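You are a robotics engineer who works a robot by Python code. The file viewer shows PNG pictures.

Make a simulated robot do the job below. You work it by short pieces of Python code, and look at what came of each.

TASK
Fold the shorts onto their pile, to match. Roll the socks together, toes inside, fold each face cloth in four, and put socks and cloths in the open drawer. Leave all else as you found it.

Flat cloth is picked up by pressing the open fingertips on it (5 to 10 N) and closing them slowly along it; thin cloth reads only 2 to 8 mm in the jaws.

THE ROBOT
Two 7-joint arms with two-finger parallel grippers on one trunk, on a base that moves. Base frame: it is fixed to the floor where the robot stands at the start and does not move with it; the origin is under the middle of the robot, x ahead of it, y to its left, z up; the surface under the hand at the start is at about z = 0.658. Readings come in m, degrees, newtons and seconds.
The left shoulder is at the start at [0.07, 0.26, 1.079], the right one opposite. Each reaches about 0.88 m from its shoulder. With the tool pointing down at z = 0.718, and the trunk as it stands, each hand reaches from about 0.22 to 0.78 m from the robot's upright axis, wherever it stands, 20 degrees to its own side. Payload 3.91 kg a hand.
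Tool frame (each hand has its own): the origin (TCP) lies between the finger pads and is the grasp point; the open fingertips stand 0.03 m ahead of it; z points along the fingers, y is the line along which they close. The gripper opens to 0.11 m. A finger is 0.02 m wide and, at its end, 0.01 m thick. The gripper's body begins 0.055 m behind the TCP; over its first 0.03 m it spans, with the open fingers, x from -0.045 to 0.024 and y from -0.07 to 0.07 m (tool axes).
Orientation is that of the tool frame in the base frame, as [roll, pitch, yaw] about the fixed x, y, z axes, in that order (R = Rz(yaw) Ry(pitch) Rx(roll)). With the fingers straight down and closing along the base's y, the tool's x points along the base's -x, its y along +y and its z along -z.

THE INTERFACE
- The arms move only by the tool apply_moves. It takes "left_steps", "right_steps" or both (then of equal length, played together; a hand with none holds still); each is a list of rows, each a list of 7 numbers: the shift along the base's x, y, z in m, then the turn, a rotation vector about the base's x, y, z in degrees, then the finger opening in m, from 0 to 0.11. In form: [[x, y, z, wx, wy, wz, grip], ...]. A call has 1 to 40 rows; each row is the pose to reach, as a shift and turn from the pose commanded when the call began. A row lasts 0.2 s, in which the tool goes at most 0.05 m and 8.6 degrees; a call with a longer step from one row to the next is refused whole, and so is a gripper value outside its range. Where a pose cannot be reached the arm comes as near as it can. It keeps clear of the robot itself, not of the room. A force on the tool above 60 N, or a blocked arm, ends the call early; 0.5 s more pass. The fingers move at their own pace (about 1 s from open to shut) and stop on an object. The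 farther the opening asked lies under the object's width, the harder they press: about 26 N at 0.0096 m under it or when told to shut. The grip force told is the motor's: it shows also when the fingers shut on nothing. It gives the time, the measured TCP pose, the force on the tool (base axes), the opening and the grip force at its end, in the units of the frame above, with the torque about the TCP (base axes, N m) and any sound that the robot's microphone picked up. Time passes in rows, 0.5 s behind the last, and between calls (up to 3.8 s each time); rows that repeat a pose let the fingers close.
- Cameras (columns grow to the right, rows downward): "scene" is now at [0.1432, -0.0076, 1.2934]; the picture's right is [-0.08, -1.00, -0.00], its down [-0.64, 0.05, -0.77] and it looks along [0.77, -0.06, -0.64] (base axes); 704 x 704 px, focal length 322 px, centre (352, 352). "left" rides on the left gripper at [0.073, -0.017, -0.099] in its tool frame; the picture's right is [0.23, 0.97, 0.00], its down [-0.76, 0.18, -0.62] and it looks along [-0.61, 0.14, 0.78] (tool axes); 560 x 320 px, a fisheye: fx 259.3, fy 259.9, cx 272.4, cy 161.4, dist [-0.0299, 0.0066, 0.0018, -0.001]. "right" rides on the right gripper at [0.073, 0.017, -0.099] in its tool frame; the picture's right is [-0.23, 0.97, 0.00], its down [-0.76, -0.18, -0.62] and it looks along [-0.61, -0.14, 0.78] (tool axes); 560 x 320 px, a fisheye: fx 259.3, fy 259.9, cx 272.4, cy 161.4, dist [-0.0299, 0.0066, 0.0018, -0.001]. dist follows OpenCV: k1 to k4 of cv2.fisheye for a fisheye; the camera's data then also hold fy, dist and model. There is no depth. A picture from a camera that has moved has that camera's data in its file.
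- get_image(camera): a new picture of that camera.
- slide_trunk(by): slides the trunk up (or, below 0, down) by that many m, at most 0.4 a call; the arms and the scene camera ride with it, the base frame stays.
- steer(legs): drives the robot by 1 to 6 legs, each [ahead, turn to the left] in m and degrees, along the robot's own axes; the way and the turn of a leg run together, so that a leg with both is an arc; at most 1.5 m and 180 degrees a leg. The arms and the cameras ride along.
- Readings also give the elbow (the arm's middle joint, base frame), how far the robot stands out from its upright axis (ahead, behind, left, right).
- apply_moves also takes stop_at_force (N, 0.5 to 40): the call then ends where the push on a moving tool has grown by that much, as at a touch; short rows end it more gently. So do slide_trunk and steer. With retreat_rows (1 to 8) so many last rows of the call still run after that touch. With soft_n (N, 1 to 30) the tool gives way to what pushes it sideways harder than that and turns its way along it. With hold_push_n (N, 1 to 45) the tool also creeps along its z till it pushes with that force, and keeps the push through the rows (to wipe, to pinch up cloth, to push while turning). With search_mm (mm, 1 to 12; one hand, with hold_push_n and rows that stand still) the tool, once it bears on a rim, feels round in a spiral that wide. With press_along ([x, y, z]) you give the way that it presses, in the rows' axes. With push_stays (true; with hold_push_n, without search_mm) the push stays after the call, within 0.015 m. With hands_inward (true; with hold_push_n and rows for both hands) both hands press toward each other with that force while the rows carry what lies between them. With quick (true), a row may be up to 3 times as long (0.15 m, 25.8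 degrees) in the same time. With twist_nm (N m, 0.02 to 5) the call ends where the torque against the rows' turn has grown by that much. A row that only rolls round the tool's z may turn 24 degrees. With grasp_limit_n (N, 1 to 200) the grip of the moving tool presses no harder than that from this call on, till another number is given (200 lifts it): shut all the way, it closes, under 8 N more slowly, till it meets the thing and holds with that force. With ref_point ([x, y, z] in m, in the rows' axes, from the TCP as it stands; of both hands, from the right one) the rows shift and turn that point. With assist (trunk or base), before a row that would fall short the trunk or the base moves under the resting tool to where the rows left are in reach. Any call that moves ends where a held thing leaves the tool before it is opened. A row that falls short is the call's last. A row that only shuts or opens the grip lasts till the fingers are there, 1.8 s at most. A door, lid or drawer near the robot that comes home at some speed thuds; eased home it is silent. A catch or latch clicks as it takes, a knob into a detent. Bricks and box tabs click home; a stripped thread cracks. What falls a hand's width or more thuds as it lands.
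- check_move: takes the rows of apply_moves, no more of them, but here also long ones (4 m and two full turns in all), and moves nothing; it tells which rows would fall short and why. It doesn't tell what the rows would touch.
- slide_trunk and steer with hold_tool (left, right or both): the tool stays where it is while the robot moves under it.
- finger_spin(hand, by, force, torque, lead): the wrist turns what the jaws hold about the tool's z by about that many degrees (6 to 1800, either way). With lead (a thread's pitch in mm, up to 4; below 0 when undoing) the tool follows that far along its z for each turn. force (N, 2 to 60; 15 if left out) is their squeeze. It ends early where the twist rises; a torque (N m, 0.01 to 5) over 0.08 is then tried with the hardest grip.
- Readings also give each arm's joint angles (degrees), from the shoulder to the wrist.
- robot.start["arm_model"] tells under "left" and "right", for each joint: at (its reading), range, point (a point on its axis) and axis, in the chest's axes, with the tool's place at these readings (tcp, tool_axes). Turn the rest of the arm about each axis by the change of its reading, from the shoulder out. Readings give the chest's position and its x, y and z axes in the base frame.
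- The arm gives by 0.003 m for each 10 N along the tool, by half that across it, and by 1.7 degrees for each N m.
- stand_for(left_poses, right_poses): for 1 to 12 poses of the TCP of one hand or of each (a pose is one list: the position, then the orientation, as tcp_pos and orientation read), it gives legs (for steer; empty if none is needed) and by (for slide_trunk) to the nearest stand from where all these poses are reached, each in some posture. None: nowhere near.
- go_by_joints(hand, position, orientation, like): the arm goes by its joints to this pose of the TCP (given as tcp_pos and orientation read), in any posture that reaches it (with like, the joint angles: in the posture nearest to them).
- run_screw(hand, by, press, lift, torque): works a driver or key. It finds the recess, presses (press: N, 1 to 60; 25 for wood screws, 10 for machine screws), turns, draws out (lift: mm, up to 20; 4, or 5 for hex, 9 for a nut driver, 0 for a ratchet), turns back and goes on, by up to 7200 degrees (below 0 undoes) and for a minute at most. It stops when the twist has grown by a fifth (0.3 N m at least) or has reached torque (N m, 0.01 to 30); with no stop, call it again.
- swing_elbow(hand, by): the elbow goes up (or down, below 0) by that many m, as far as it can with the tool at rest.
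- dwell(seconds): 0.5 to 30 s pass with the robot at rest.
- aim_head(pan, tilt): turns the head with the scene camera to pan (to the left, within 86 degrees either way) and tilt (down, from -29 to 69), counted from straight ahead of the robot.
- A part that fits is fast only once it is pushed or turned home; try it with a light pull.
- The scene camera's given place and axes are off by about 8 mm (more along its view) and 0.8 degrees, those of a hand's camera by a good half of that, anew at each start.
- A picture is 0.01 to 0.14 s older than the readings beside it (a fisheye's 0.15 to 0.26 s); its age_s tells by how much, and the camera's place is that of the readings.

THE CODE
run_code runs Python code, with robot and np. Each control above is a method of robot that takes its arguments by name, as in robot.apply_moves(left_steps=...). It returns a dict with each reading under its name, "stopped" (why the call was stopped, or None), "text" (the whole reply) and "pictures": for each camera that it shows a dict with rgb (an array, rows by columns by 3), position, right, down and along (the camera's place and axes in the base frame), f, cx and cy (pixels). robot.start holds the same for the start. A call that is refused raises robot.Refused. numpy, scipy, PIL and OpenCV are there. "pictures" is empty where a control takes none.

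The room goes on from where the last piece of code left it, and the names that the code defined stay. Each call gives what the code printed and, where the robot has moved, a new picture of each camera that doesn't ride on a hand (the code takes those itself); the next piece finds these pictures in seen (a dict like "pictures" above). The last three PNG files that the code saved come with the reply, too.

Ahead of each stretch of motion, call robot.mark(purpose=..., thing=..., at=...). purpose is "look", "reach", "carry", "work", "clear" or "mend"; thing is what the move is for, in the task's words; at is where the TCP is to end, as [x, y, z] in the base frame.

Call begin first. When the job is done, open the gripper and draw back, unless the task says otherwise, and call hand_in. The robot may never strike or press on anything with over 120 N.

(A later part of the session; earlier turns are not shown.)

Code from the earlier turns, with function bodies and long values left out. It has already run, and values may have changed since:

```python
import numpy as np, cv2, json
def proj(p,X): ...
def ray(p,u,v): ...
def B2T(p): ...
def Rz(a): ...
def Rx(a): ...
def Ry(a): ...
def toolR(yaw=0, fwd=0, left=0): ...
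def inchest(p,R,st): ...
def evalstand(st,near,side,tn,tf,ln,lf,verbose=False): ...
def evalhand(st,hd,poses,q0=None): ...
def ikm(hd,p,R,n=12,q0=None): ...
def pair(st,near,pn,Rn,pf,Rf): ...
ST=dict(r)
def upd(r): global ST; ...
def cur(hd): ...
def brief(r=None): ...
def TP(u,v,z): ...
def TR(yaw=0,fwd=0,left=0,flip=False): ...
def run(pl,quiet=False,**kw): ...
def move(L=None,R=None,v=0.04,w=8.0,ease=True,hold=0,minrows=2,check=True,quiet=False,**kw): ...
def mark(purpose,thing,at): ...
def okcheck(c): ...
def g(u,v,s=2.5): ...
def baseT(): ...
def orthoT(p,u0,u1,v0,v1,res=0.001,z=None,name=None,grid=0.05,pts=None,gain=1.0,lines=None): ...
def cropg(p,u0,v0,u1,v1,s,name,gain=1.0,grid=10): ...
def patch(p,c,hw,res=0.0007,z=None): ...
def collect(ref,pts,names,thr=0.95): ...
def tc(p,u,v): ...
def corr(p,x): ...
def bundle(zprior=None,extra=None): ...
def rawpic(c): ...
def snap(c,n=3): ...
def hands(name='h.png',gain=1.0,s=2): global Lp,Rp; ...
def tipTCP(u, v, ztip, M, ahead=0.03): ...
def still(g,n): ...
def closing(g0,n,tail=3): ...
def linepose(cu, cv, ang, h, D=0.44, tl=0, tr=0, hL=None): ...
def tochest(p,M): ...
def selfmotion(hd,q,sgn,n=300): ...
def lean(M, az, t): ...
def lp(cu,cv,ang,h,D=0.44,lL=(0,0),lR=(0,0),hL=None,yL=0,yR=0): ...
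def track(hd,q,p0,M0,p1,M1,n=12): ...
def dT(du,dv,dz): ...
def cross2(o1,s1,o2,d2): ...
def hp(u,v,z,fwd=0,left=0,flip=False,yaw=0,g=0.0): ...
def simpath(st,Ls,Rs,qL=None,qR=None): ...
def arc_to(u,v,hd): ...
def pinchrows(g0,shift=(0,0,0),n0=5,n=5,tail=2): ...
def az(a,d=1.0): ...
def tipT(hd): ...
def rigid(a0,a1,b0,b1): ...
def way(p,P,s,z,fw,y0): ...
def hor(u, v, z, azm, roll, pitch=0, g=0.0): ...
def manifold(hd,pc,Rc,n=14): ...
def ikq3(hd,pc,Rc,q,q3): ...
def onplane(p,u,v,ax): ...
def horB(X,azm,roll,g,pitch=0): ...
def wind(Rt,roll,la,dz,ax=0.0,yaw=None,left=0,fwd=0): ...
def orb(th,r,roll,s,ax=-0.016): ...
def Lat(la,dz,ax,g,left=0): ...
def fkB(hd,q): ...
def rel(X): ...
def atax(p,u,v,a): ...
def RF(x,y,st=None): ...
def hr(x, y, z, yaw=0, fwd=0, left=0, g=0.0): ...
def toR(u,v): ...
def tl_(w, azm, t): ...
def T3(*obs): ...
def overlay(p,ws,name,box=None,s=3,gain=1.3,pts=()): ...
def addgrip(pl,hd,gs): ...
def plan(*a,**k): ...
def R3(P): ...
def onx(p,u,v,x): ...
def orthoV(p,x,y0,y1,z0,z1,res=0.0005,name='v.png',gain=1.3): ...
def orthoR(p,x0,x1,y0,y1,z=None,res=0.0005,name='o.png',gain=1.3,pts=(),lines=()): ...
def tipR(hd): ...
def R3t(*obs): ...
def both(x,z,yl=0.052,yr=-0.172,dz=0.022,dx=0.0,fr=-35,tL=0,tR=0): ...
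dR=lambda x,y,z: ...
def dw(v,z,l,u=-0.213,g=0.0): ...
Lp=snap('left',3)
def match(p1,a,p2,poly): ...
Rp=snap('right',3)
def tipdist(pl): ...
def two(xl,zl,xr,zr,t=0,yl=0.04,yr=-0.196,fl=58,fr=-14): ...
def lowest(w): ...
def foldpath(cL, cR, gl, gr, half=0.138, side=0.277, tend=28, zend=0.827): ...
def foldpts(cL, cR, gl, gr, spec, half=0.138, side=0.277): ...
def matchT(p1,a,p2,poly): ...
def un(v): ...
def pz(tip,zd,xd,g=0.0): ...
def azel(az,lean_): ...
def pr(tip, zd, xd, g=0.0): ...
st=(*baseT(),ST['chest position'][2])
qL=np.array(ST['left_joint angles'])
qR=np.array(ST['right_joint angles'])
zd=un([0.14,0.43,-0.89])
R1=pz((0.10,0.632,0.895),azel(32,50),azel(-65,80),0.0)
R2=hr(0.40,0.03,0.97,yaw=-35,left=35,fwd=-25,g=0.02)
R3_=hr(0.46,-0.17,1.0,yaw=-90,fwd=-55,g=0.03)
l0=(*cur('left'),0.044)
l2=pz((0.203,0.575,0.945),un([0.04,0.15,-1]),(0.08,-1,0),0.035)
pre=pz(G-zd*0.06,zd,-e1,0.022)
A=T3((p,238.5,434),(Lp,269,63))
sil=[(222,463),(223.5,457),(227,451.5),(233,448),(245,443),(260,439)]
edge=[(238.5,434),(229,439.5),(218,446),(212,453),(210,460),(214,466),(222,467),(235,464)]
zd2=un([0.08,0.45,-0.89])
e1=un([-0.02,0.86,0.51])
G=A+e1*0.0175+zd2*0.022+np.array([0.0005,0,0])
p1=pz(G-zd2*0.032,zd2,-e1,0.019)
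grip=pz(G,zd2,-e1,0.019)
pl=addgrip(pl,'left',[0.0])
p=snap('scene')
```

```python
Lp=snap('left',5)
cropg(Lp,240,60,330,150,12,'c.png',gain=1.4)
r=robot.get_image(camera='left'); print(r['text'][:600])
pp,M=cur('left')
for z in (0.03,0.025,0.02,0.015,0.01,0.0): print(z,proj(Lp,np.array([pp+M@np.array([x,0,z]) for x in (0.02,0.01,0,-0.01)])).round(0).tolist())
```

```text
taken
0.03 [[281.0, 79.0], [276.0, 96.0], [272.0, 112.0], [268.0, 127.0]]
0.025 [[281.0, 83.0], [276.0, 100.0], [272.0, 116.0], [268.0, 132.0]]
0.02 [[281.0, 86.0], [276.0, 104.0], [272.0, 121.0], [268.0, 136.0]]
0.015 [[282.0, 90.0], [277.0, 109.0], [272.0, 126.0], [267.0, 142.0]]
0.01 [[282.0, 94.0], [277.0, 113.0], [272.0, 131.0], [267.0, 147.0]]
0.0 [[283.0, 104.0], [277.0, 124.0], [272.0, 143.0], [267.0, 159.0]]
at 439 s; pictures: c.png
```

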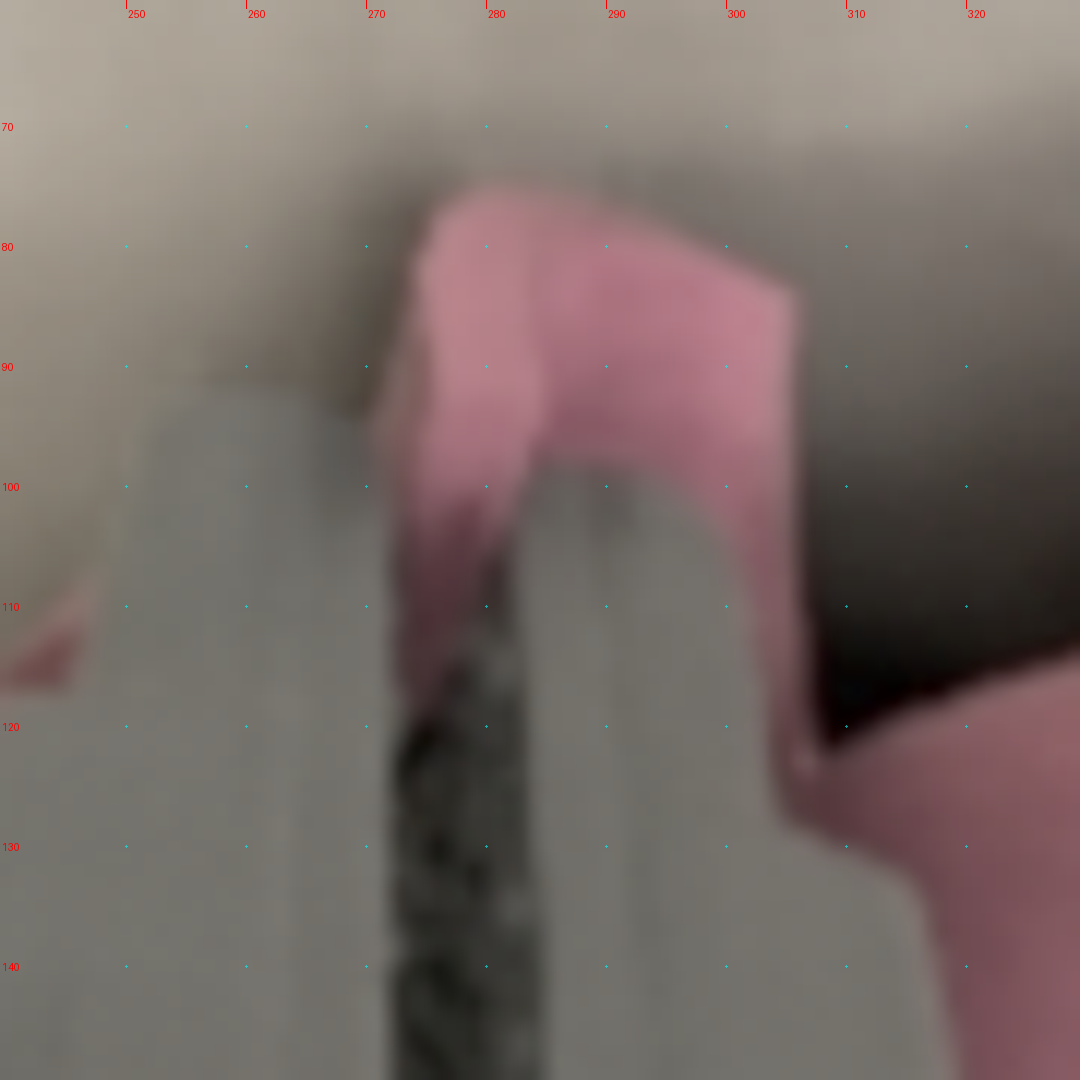

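```python
ws=[hr(0.335,0.255,0.89,yaw=-28,fwd=-20),hr(0.37,0.22,1.01,yaw=10,fwd=-8),hr(0.42,0.15,1.13,yaw=55,fwd=-4),hr(0.47,0.08,1.21,yaw=90,fwd=-5)]
simpath(st,ws,[None]*4,np.array(ST['left_joint angles']),np.array(ST['right_joint angles']))
mark('work','pink face cloth',ws[-1][0])
r=move(L=ws,v=0.03,w=7)
hands(gain=1.2); p=snap('scene')
```

```text
l [103, 27, -125, 128, -68, 11, -23] e0.000/0 d0.359 elb[0.34 0.67 1.29] [0.347 0.17 ]
 l [120, 34, -114, 134, -66, 21, 18] e0.000/0 d0.332 elb[0.35 0.73 1.38] [0.336 0.192]
 l [132, 26, -107, 121, -68, 35, 62] e0.000/0 d0.391 elb[0.3  0.72 1.46] [0.33  0.181]
 l [136, 14, -105, 98, -74, 44, 87] e0.000/0 d0.476 elb[0.23 0.69 1.49] [0.309 0.135]
t 444.1 stopped: None | base T [-0.216  0.831] -61.3 chest z 1.2274 out [0.52, 0.28, 0.38, 0.65]
  left T [0.0809 0.4588 1.2404] [-179.7, 4.8, 19.1] F [-0.3, 0.0, -0.6] w 0.0035 gf 5.7 q [138, 13, -109, 99, -69, 46, 89] elb [0.22 0.7  1.5 ]
  right T [-0.1671  0.3337  1.017 ] [-179.5, 54.7, -160.5] F [0.1, 0.3, 0.2] w 0.029 gf 0.1 q [78, 62, -83, 118, -42, 23, 62] elb [-0.59  0.31  1.19]
  > left joints allow a turn about the tool's z of: [280.0, -80.0]
at 445 s; pictures: scene, h.png
```

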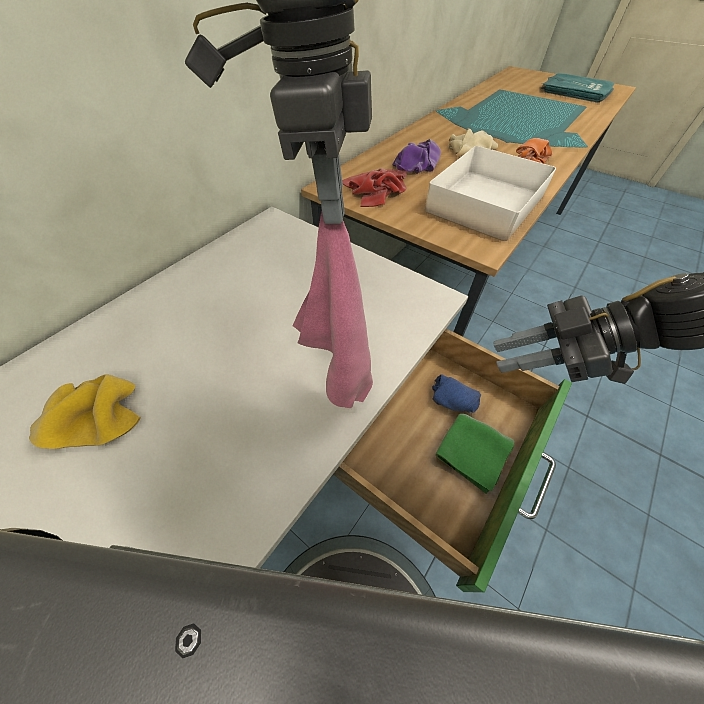

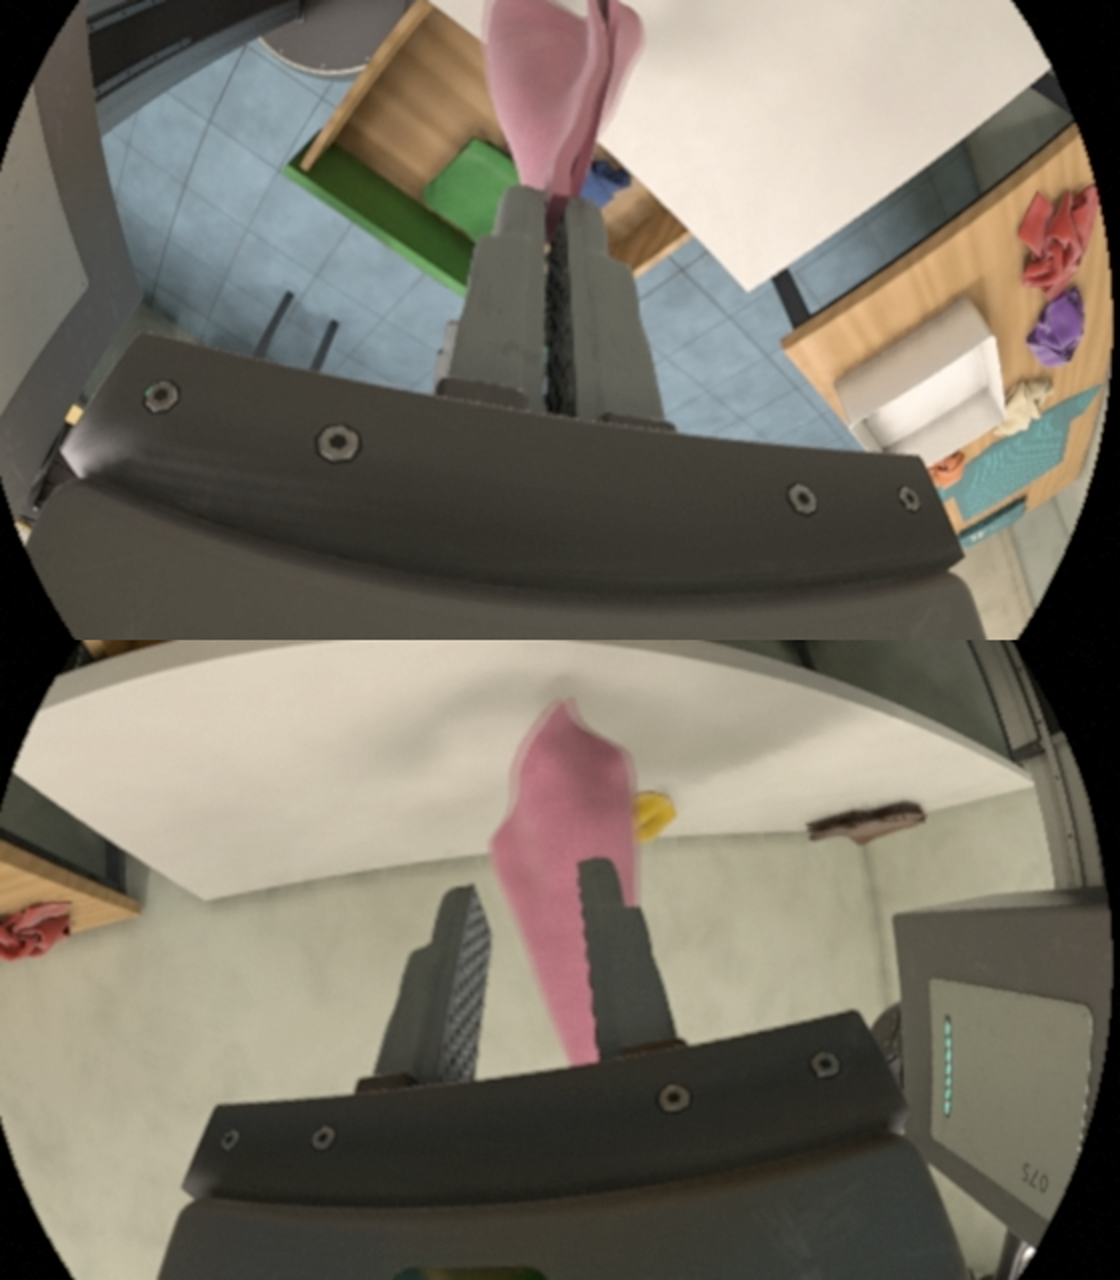

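```python
mark('carry','pink face cloth',TP(0.28,0.69,1.24))
r=upd(robot.steer(legs=[[0.045,37]])); brief(r)
hands(gain=1.2); p=snap('scene',2); cropg(p,250,180,420,430,5,'c2.png',gain=1.2)
```

```text
t 448.1 stopped: None | base T [-0.181  0.801] -24.3 chest z 1.2275 out [0.52, 0.28, 0.38, 0.65]
  left T [0.278  0.6821 1.2401] [-179.7, 4.8, 56.0] F [0.0, -0.1, -0.6] w 0.0035 gf 5.8 q [138, 13, -109, 99, -69, 46, 88] elb [0.25 0.95 1.5 ]
  right T [0.154  0.4331 1.0171] [-179.7, 55.1, -123.7] F [0.1, 0.5, 0.1] w 0.029 gf 0.2 q [77, 62, -83, 118, -42, 23, 62] elb [-0.17  0.16  1.19]
at 449 s; pictures: scene, h.png, c2.png
```

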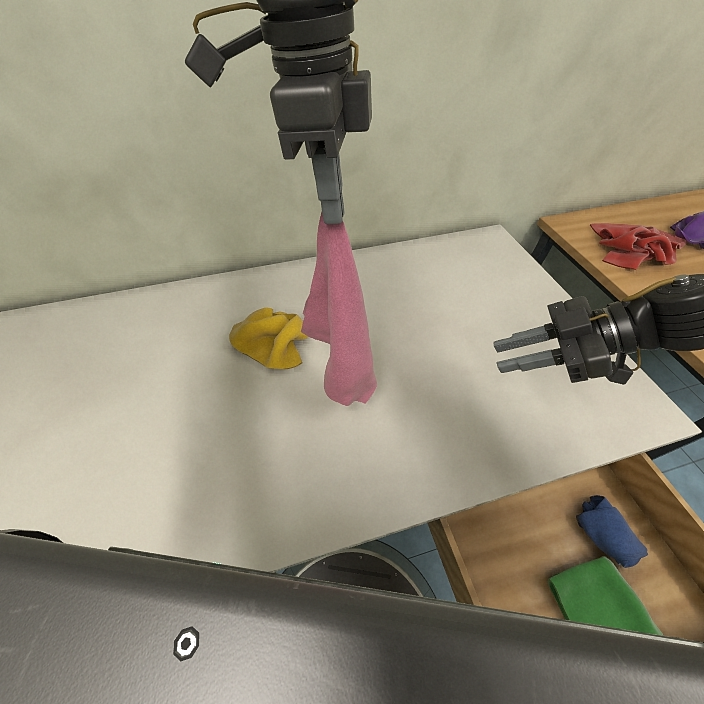

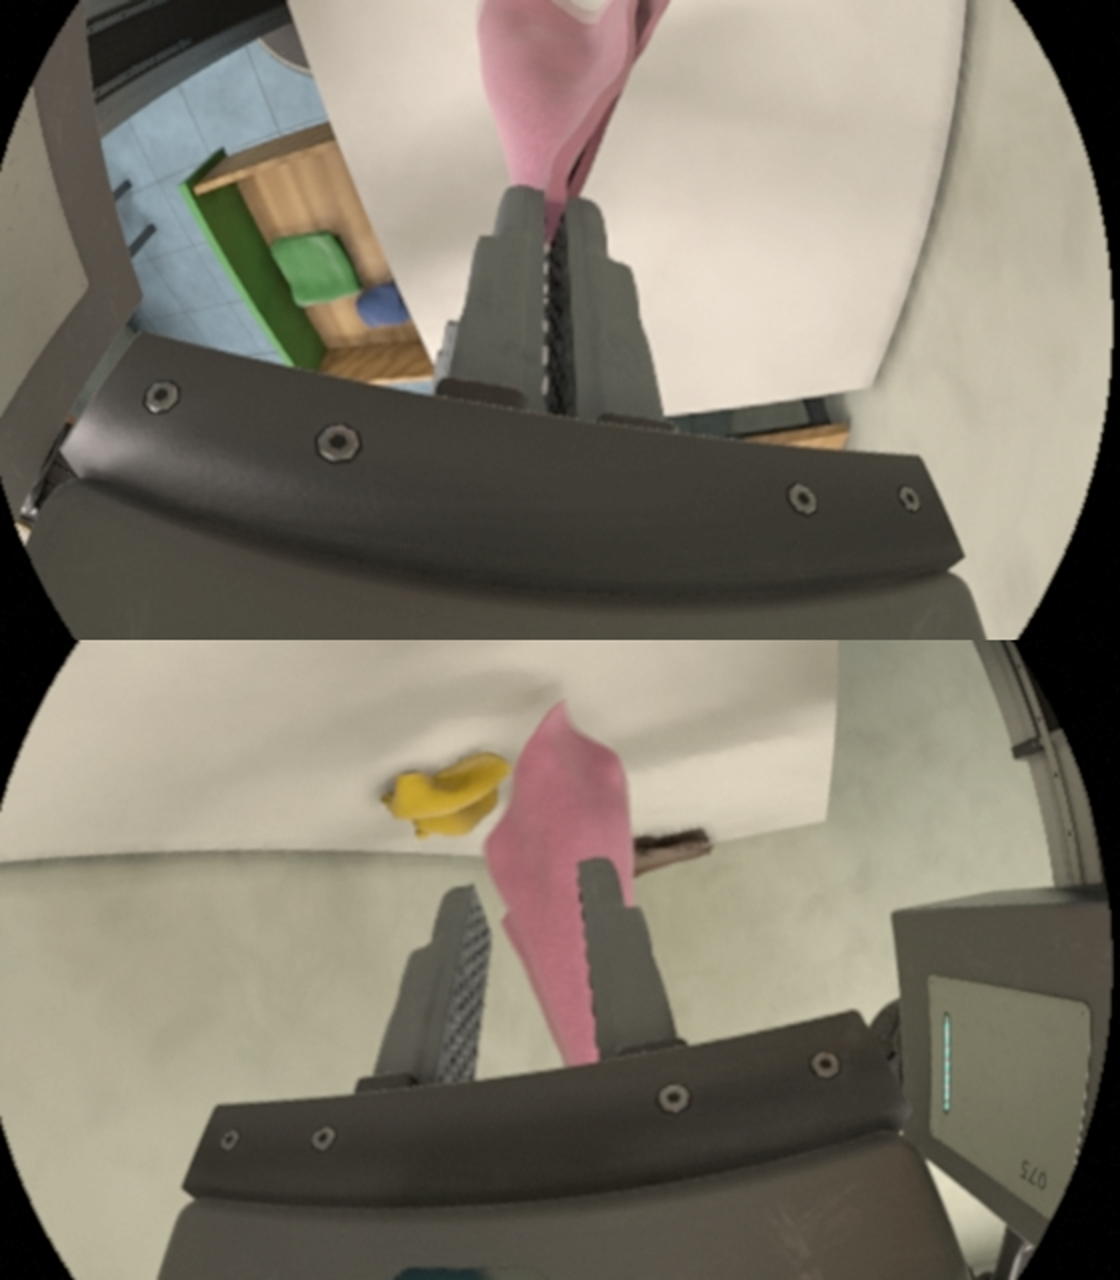

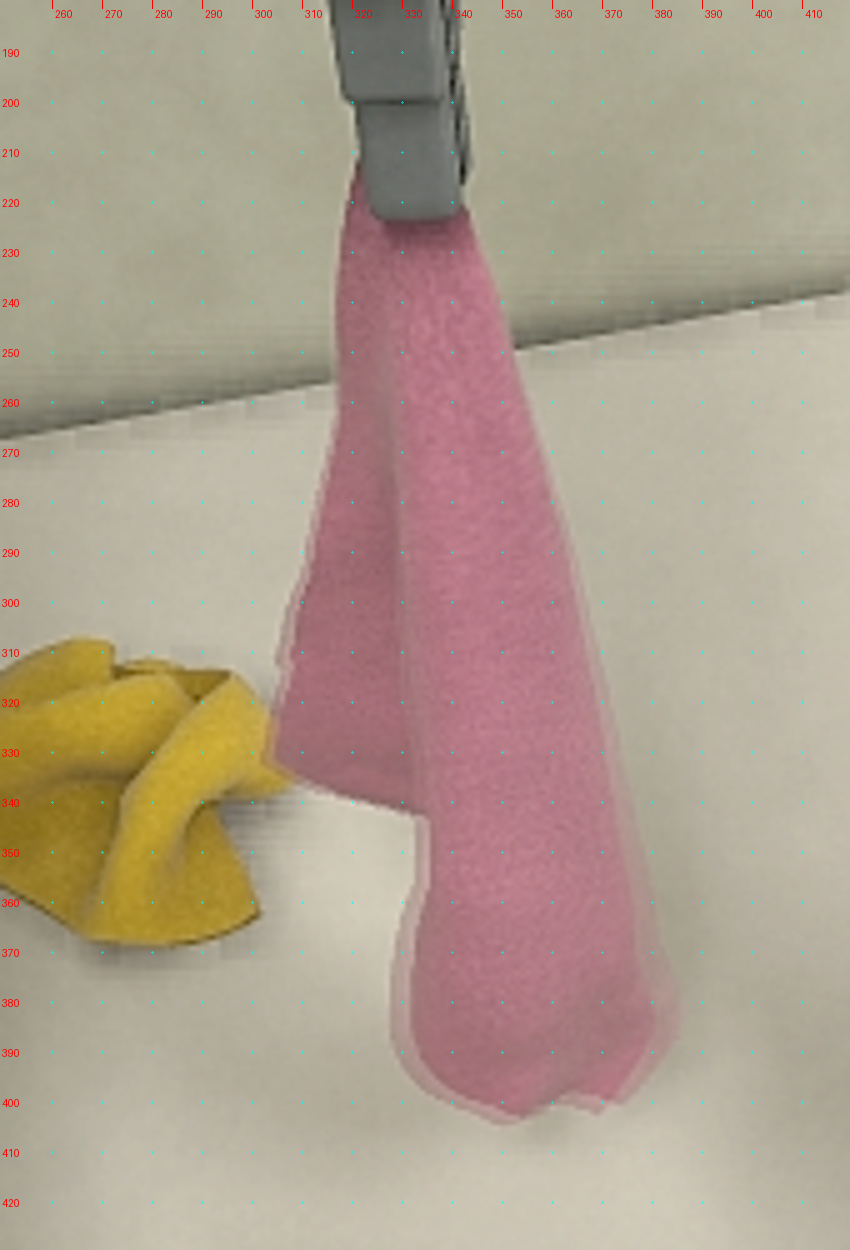

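```python
hands(gain=1.2); p=snap('scene',2); cropg(p,270,200,400,420,5,'c2.png',gain=1.2); cropg(Rp,220,20,340,220,5,'c3.png',gain=1.2)
for y in (0.10,0.13,0.16):
    for px in [(304,333),(305,311)]:
        d=ray(p,*px); o=np.array(p['position'])
        ts=np.linspace(0.3,0.9,601); P=np.array([R3(o+d*t) for t in ts]); tip=tipR('left')
        dd=np.linalg.norm(P-tip,axis=1)
        if y==0.10: print(px,[P[i].round(3).tolist() for i in range(600) if (dd[i]-0.265)*(dd[i+1]-0.265)<0])
```

```text
(304, 333) [[0.497, 0.15, 0.958]]
(305, 311) [[0.541, 0.157, 0.969]]
at 454 s; pictures: h.png, c2.png, c3.png
```

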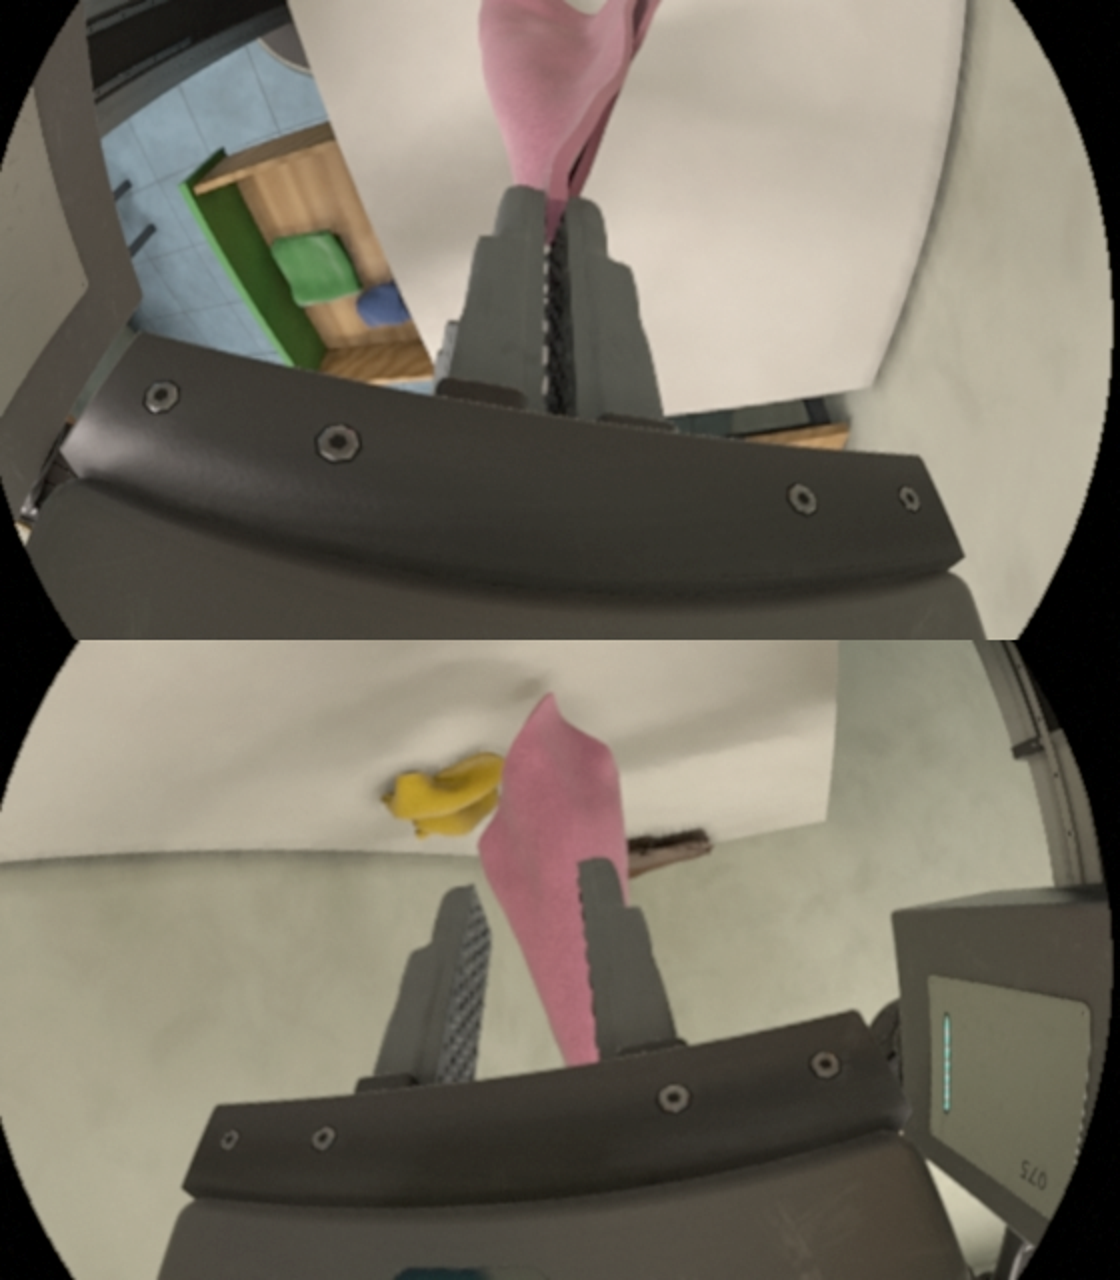

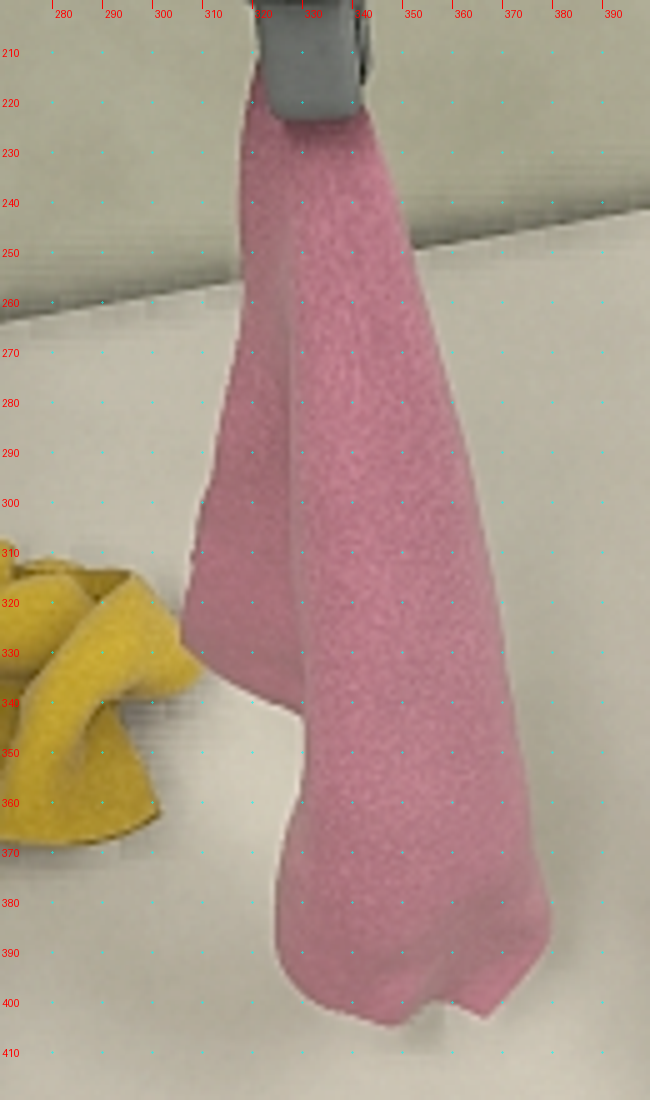

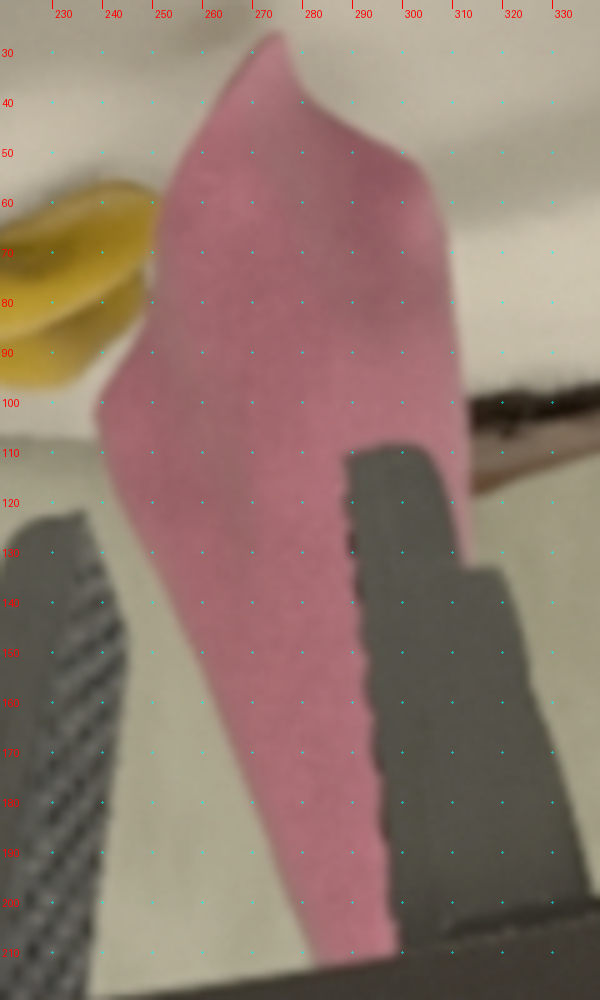

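```python
ws=[hr(0.47,0.09,1.21,yaw=15,fwd=0),hr(0.47,0.10,1.205,yaw=-62,fwd=3)]
mark('work','pink face cloth',ws[-1][0])
r=move(L=ws,v=0.03,w=7.5)
```

```text
t 458.7 stopped: None | base T [-0.181  0.801] -24.3 chest z 1.2277 out [0.54, 0.28, 0.37, 0.65]
  left T [0.288  0.6992 1.2353] [179.9, -2.8, -96.1] F [0.1, -0.3, -0.5] w 0.0032 gf 4.3 q [148, 11, -125, 103, -51, 49, -59] elb [0.2  0.96 1.54]
  right T [0.1534 0.4326 1.017 ] [-179.7, 55.1, -123.7] F [0.0, 0.3, 0.2] w 0.029 gf 0.1 q [77, 62, -83, 118, -42, 23, 62] elb [-0.17  0.16  1.19]
  > left joints allow a turn about the tool's z of: [120.0, -240.0]
at 459 s; pictures: scene
```

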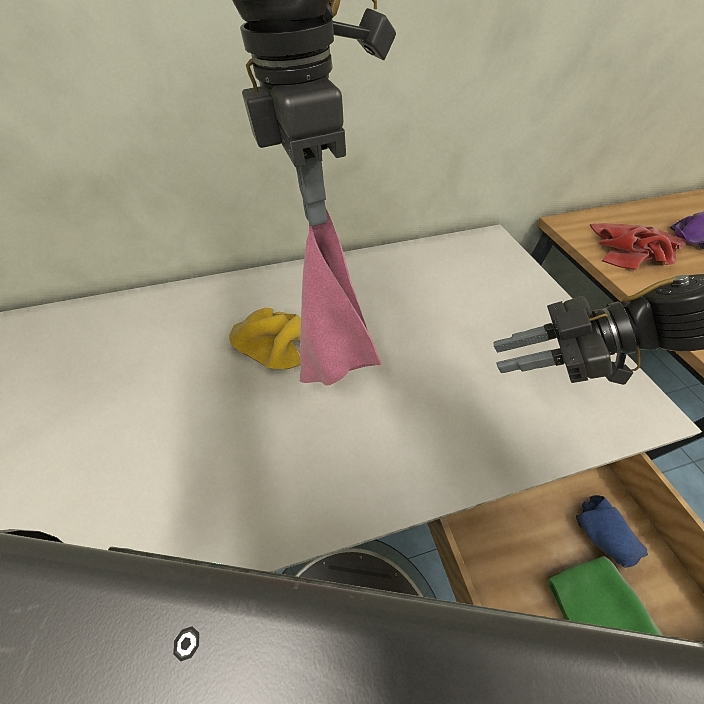

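```python
hands(gain=1.2); p=snap('scene',1); cropg(p,270,200,400,420,5,'c2.png',gain=1.2); cropg(Rp,220,20,340,220,5,'c3.png',gain=1.2)
```

```text
at 460 s; pictures: h.png, c2.png, c3.png
```

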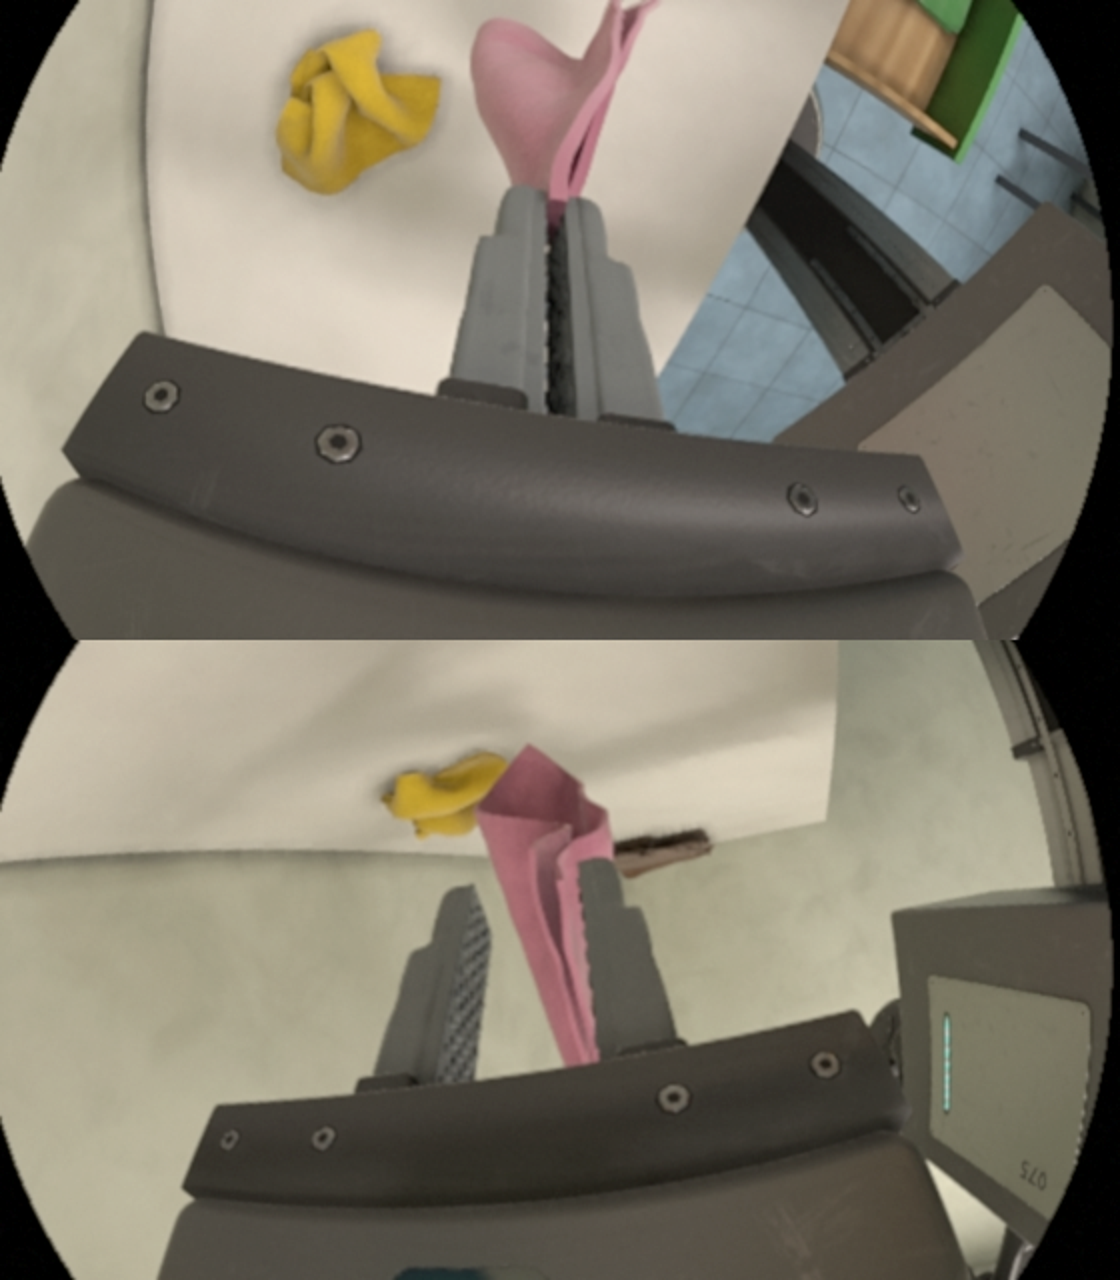

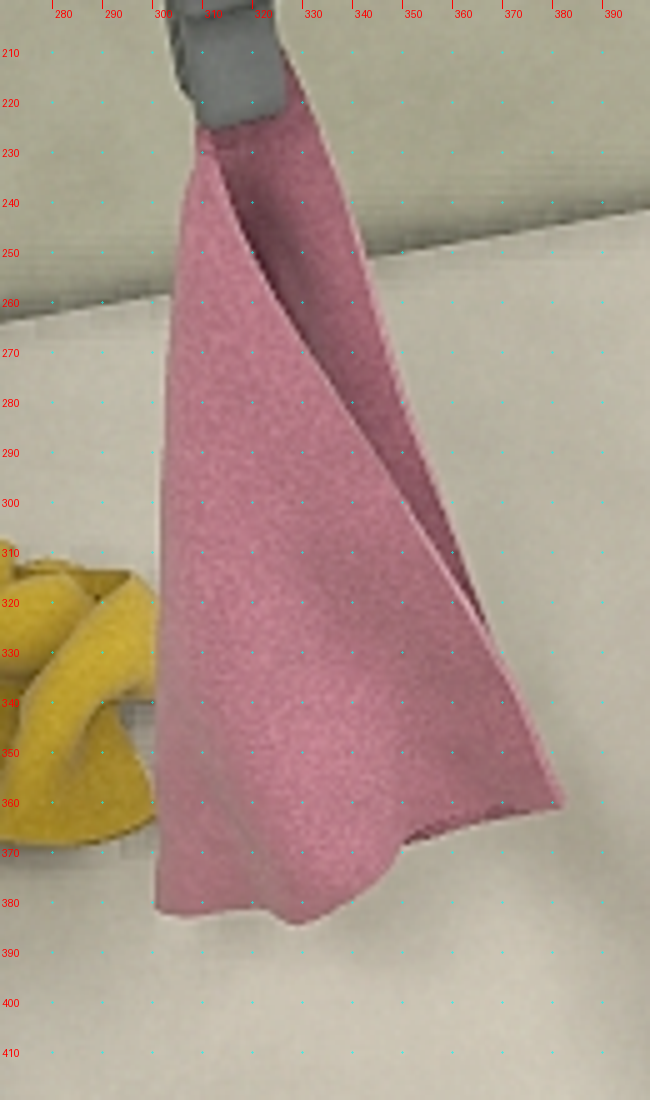

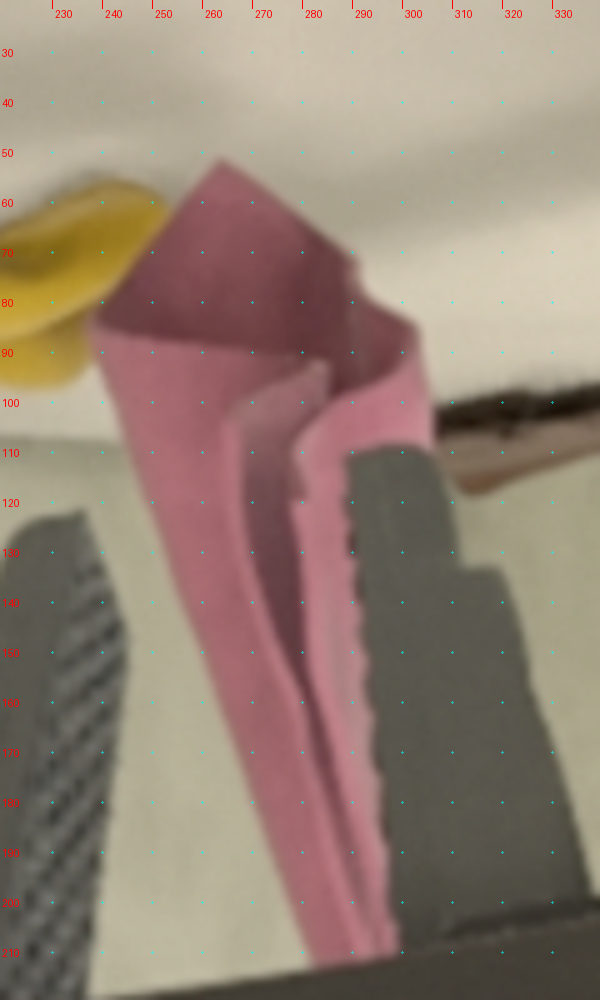

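```python
p=snap('scene',1); Rp=snap('right',1); Lp=snap('left',1); p2=snap('scene',1)
cropg(p,320,290,400,400,9,'c.png',gain=1.2); cropg(Rp,235,45,315,165,9,'c2.png',gain=1.2); cropg(Lp,230,0,350,130,8,'c3.png',gain=1.0)
print(np.abs(p['rgb'].astype(int)-p2['rgb'])[330:380,350:400].mean())
```

```text
1.5636
at 461 s; pictures: c.png, c2.png, c3.png
```

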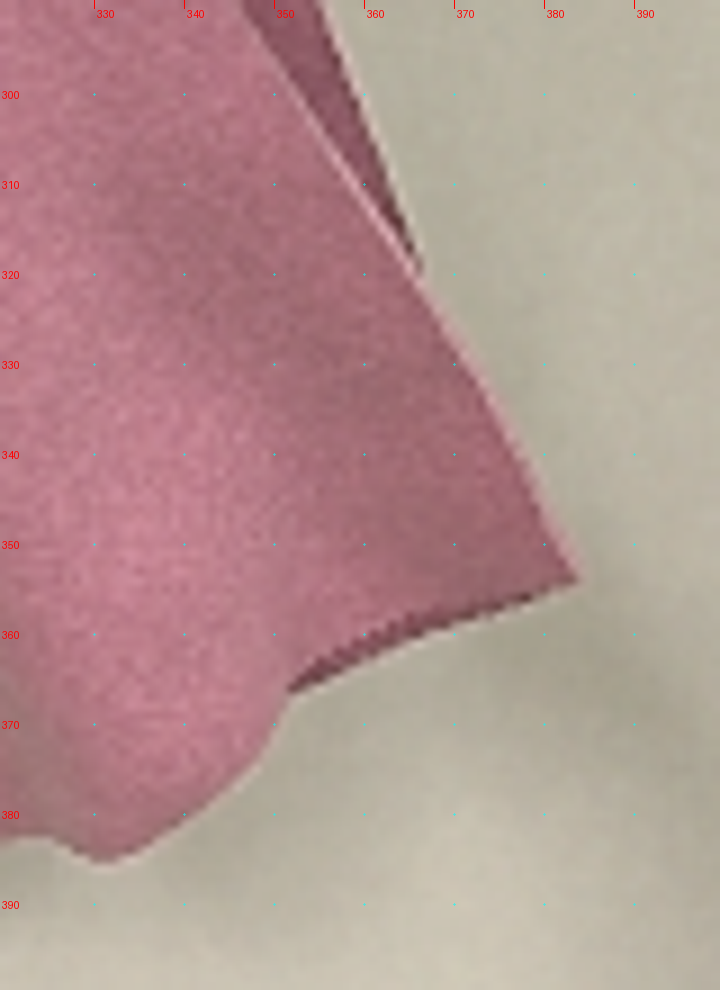

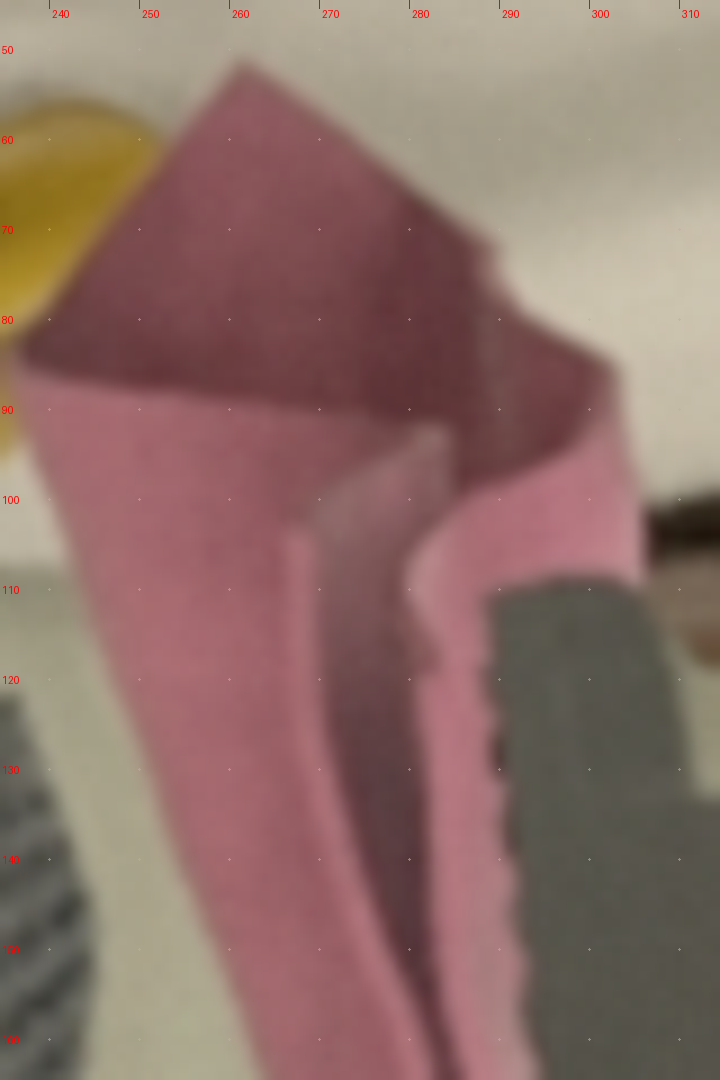

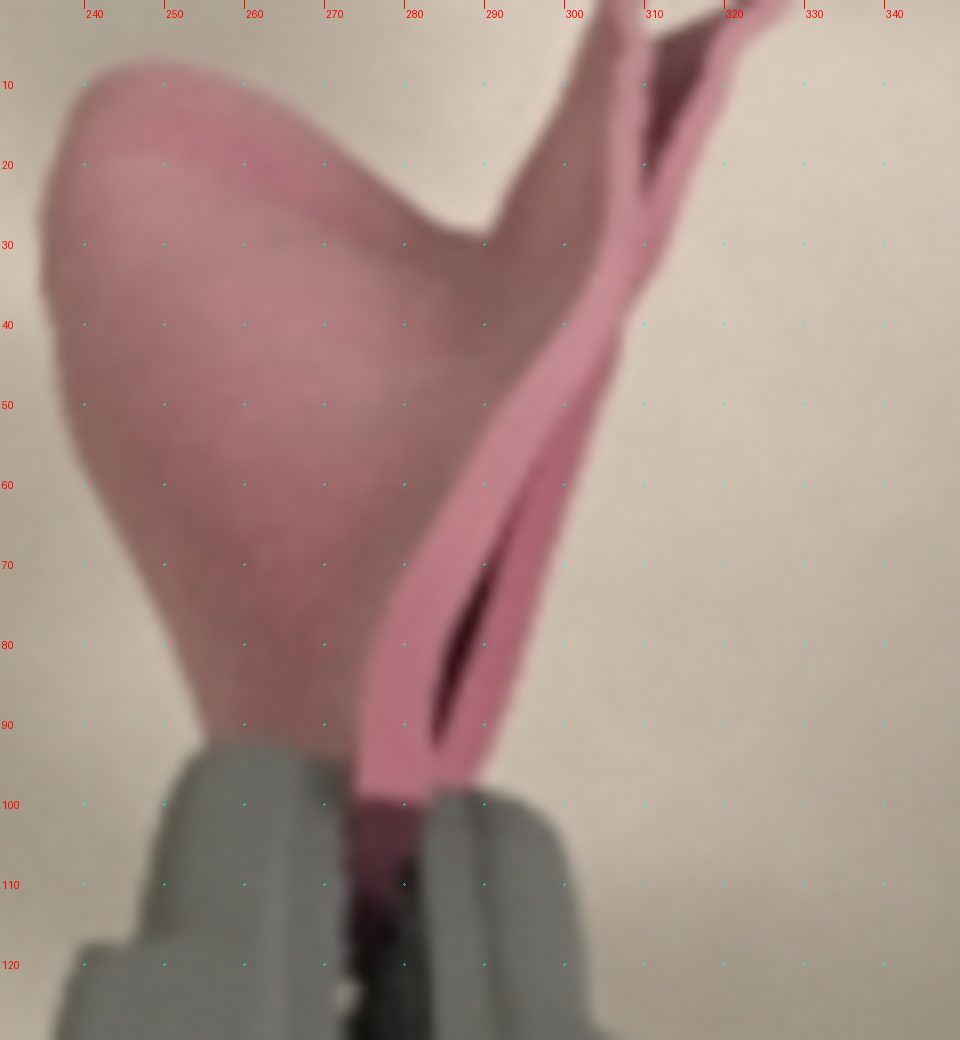

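```python
def pinkmask(a):
    a=a.astype(int); return (a[...,0]-a[...,1]>28)&(a[...,2]>a[...,1])&(a[...,0]-a[...,2]<70)
def trk(n=6,box=(250,230,450,430),mask=pinkmask):
    for i in range(n):
        q=robot.get_image(camera='scene'); a=q['pictures']['scene']['rgb'][box[1]:box[3],box[0]:box[2]]; m=mask(a); ys,xs=np.nonzero(m)
        j=np.argmax(xs+0.3*ys); k=np.argmin(xs-0.3*ys)
        print(q.get('time'),round(xs.mean()+box[0],1),round(ys.mean()+box[1],1),(xs[j]+box[0],ys[j]+box[1]),(xs[k]+box[0],ys[k]+box[1]))
trk(12)
```

```text
None 331.9 313.8 (np.int64(383), np.int64(353)) (np.int64(302), np.int64(378))
None 331.9 313.8 (np.int64(383), np.int64(353)) (np.int64(303), np.int64(382))
None 331.9 313.7 (np.int64(383), np.int64(352)) (np.int64(303), np.int64(383))
None 331.9 313.8 (np.int64(383), np.int64(353)) (np.int64(303), np.int64(383))
None 331.8 313.8 (np.int64(383), np.int64(353)) (np.int64(303), np.int64(383))
None 331.9 313.8 (np.int64(382), np.int64(353)) (np.int64(303), np.int64(382))
None 331.8 313.7 (np.int64(382), np.int64(353)) (np.int64(303), np.int64(384))
None 331.9 313.7 (np.int64(382), np.int64(353)) (np.int64(303), np.int64(382))
None 331.9 313.7 (np.int64(382), np.int64(353)) (np.int64(302), np.int64(378))
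None 331.9 313.8 (np.int64(383), np.int64(353)) (np.int64(304), np.int64(384))
None 331.8 313.7 (np.int64(382), np.int64(353)) (np.int64(302), np.int64(382))
None 331.8 313.8 (np.int64(382), np.int64(353)) (np.int64(304), np.int64(384))
at 461 s; pictures: none, as the robot has not moved
```

```python
trk(1)
```

```text
None 331.9 313.8 (np.int64(383), np.int64(353)) (np.int64(303), np.int64(384))
at 461 s; pictures: none, as the robot has not moved
```

```python
trk(1)
```

```text
None 331.9 313.8 (np.int64(382), np.int64(353)) (np.int64(303), np.int64(383))
at 461 s; pictures: none, as the robot has not moved
```

```python
trk(1)
p=snap('scene',3); Rp=snap('right',3); Lp=snap('left',3)
cropg(p,320,290,400,400,9,'c.png',gain=1.2); cropg(Rp,235,45,315,165,9,'c2.png',gain=1.2); cropg(Lp,230,0,350,130,8,'c3.png',gain=1.0)
```

```text
None 331.9 313.8 (np.int64(382), np.int64(353)) (np.int64(303), np.int64(380))
at 461 s; pictures: c.png, c2.png, c3.png
```

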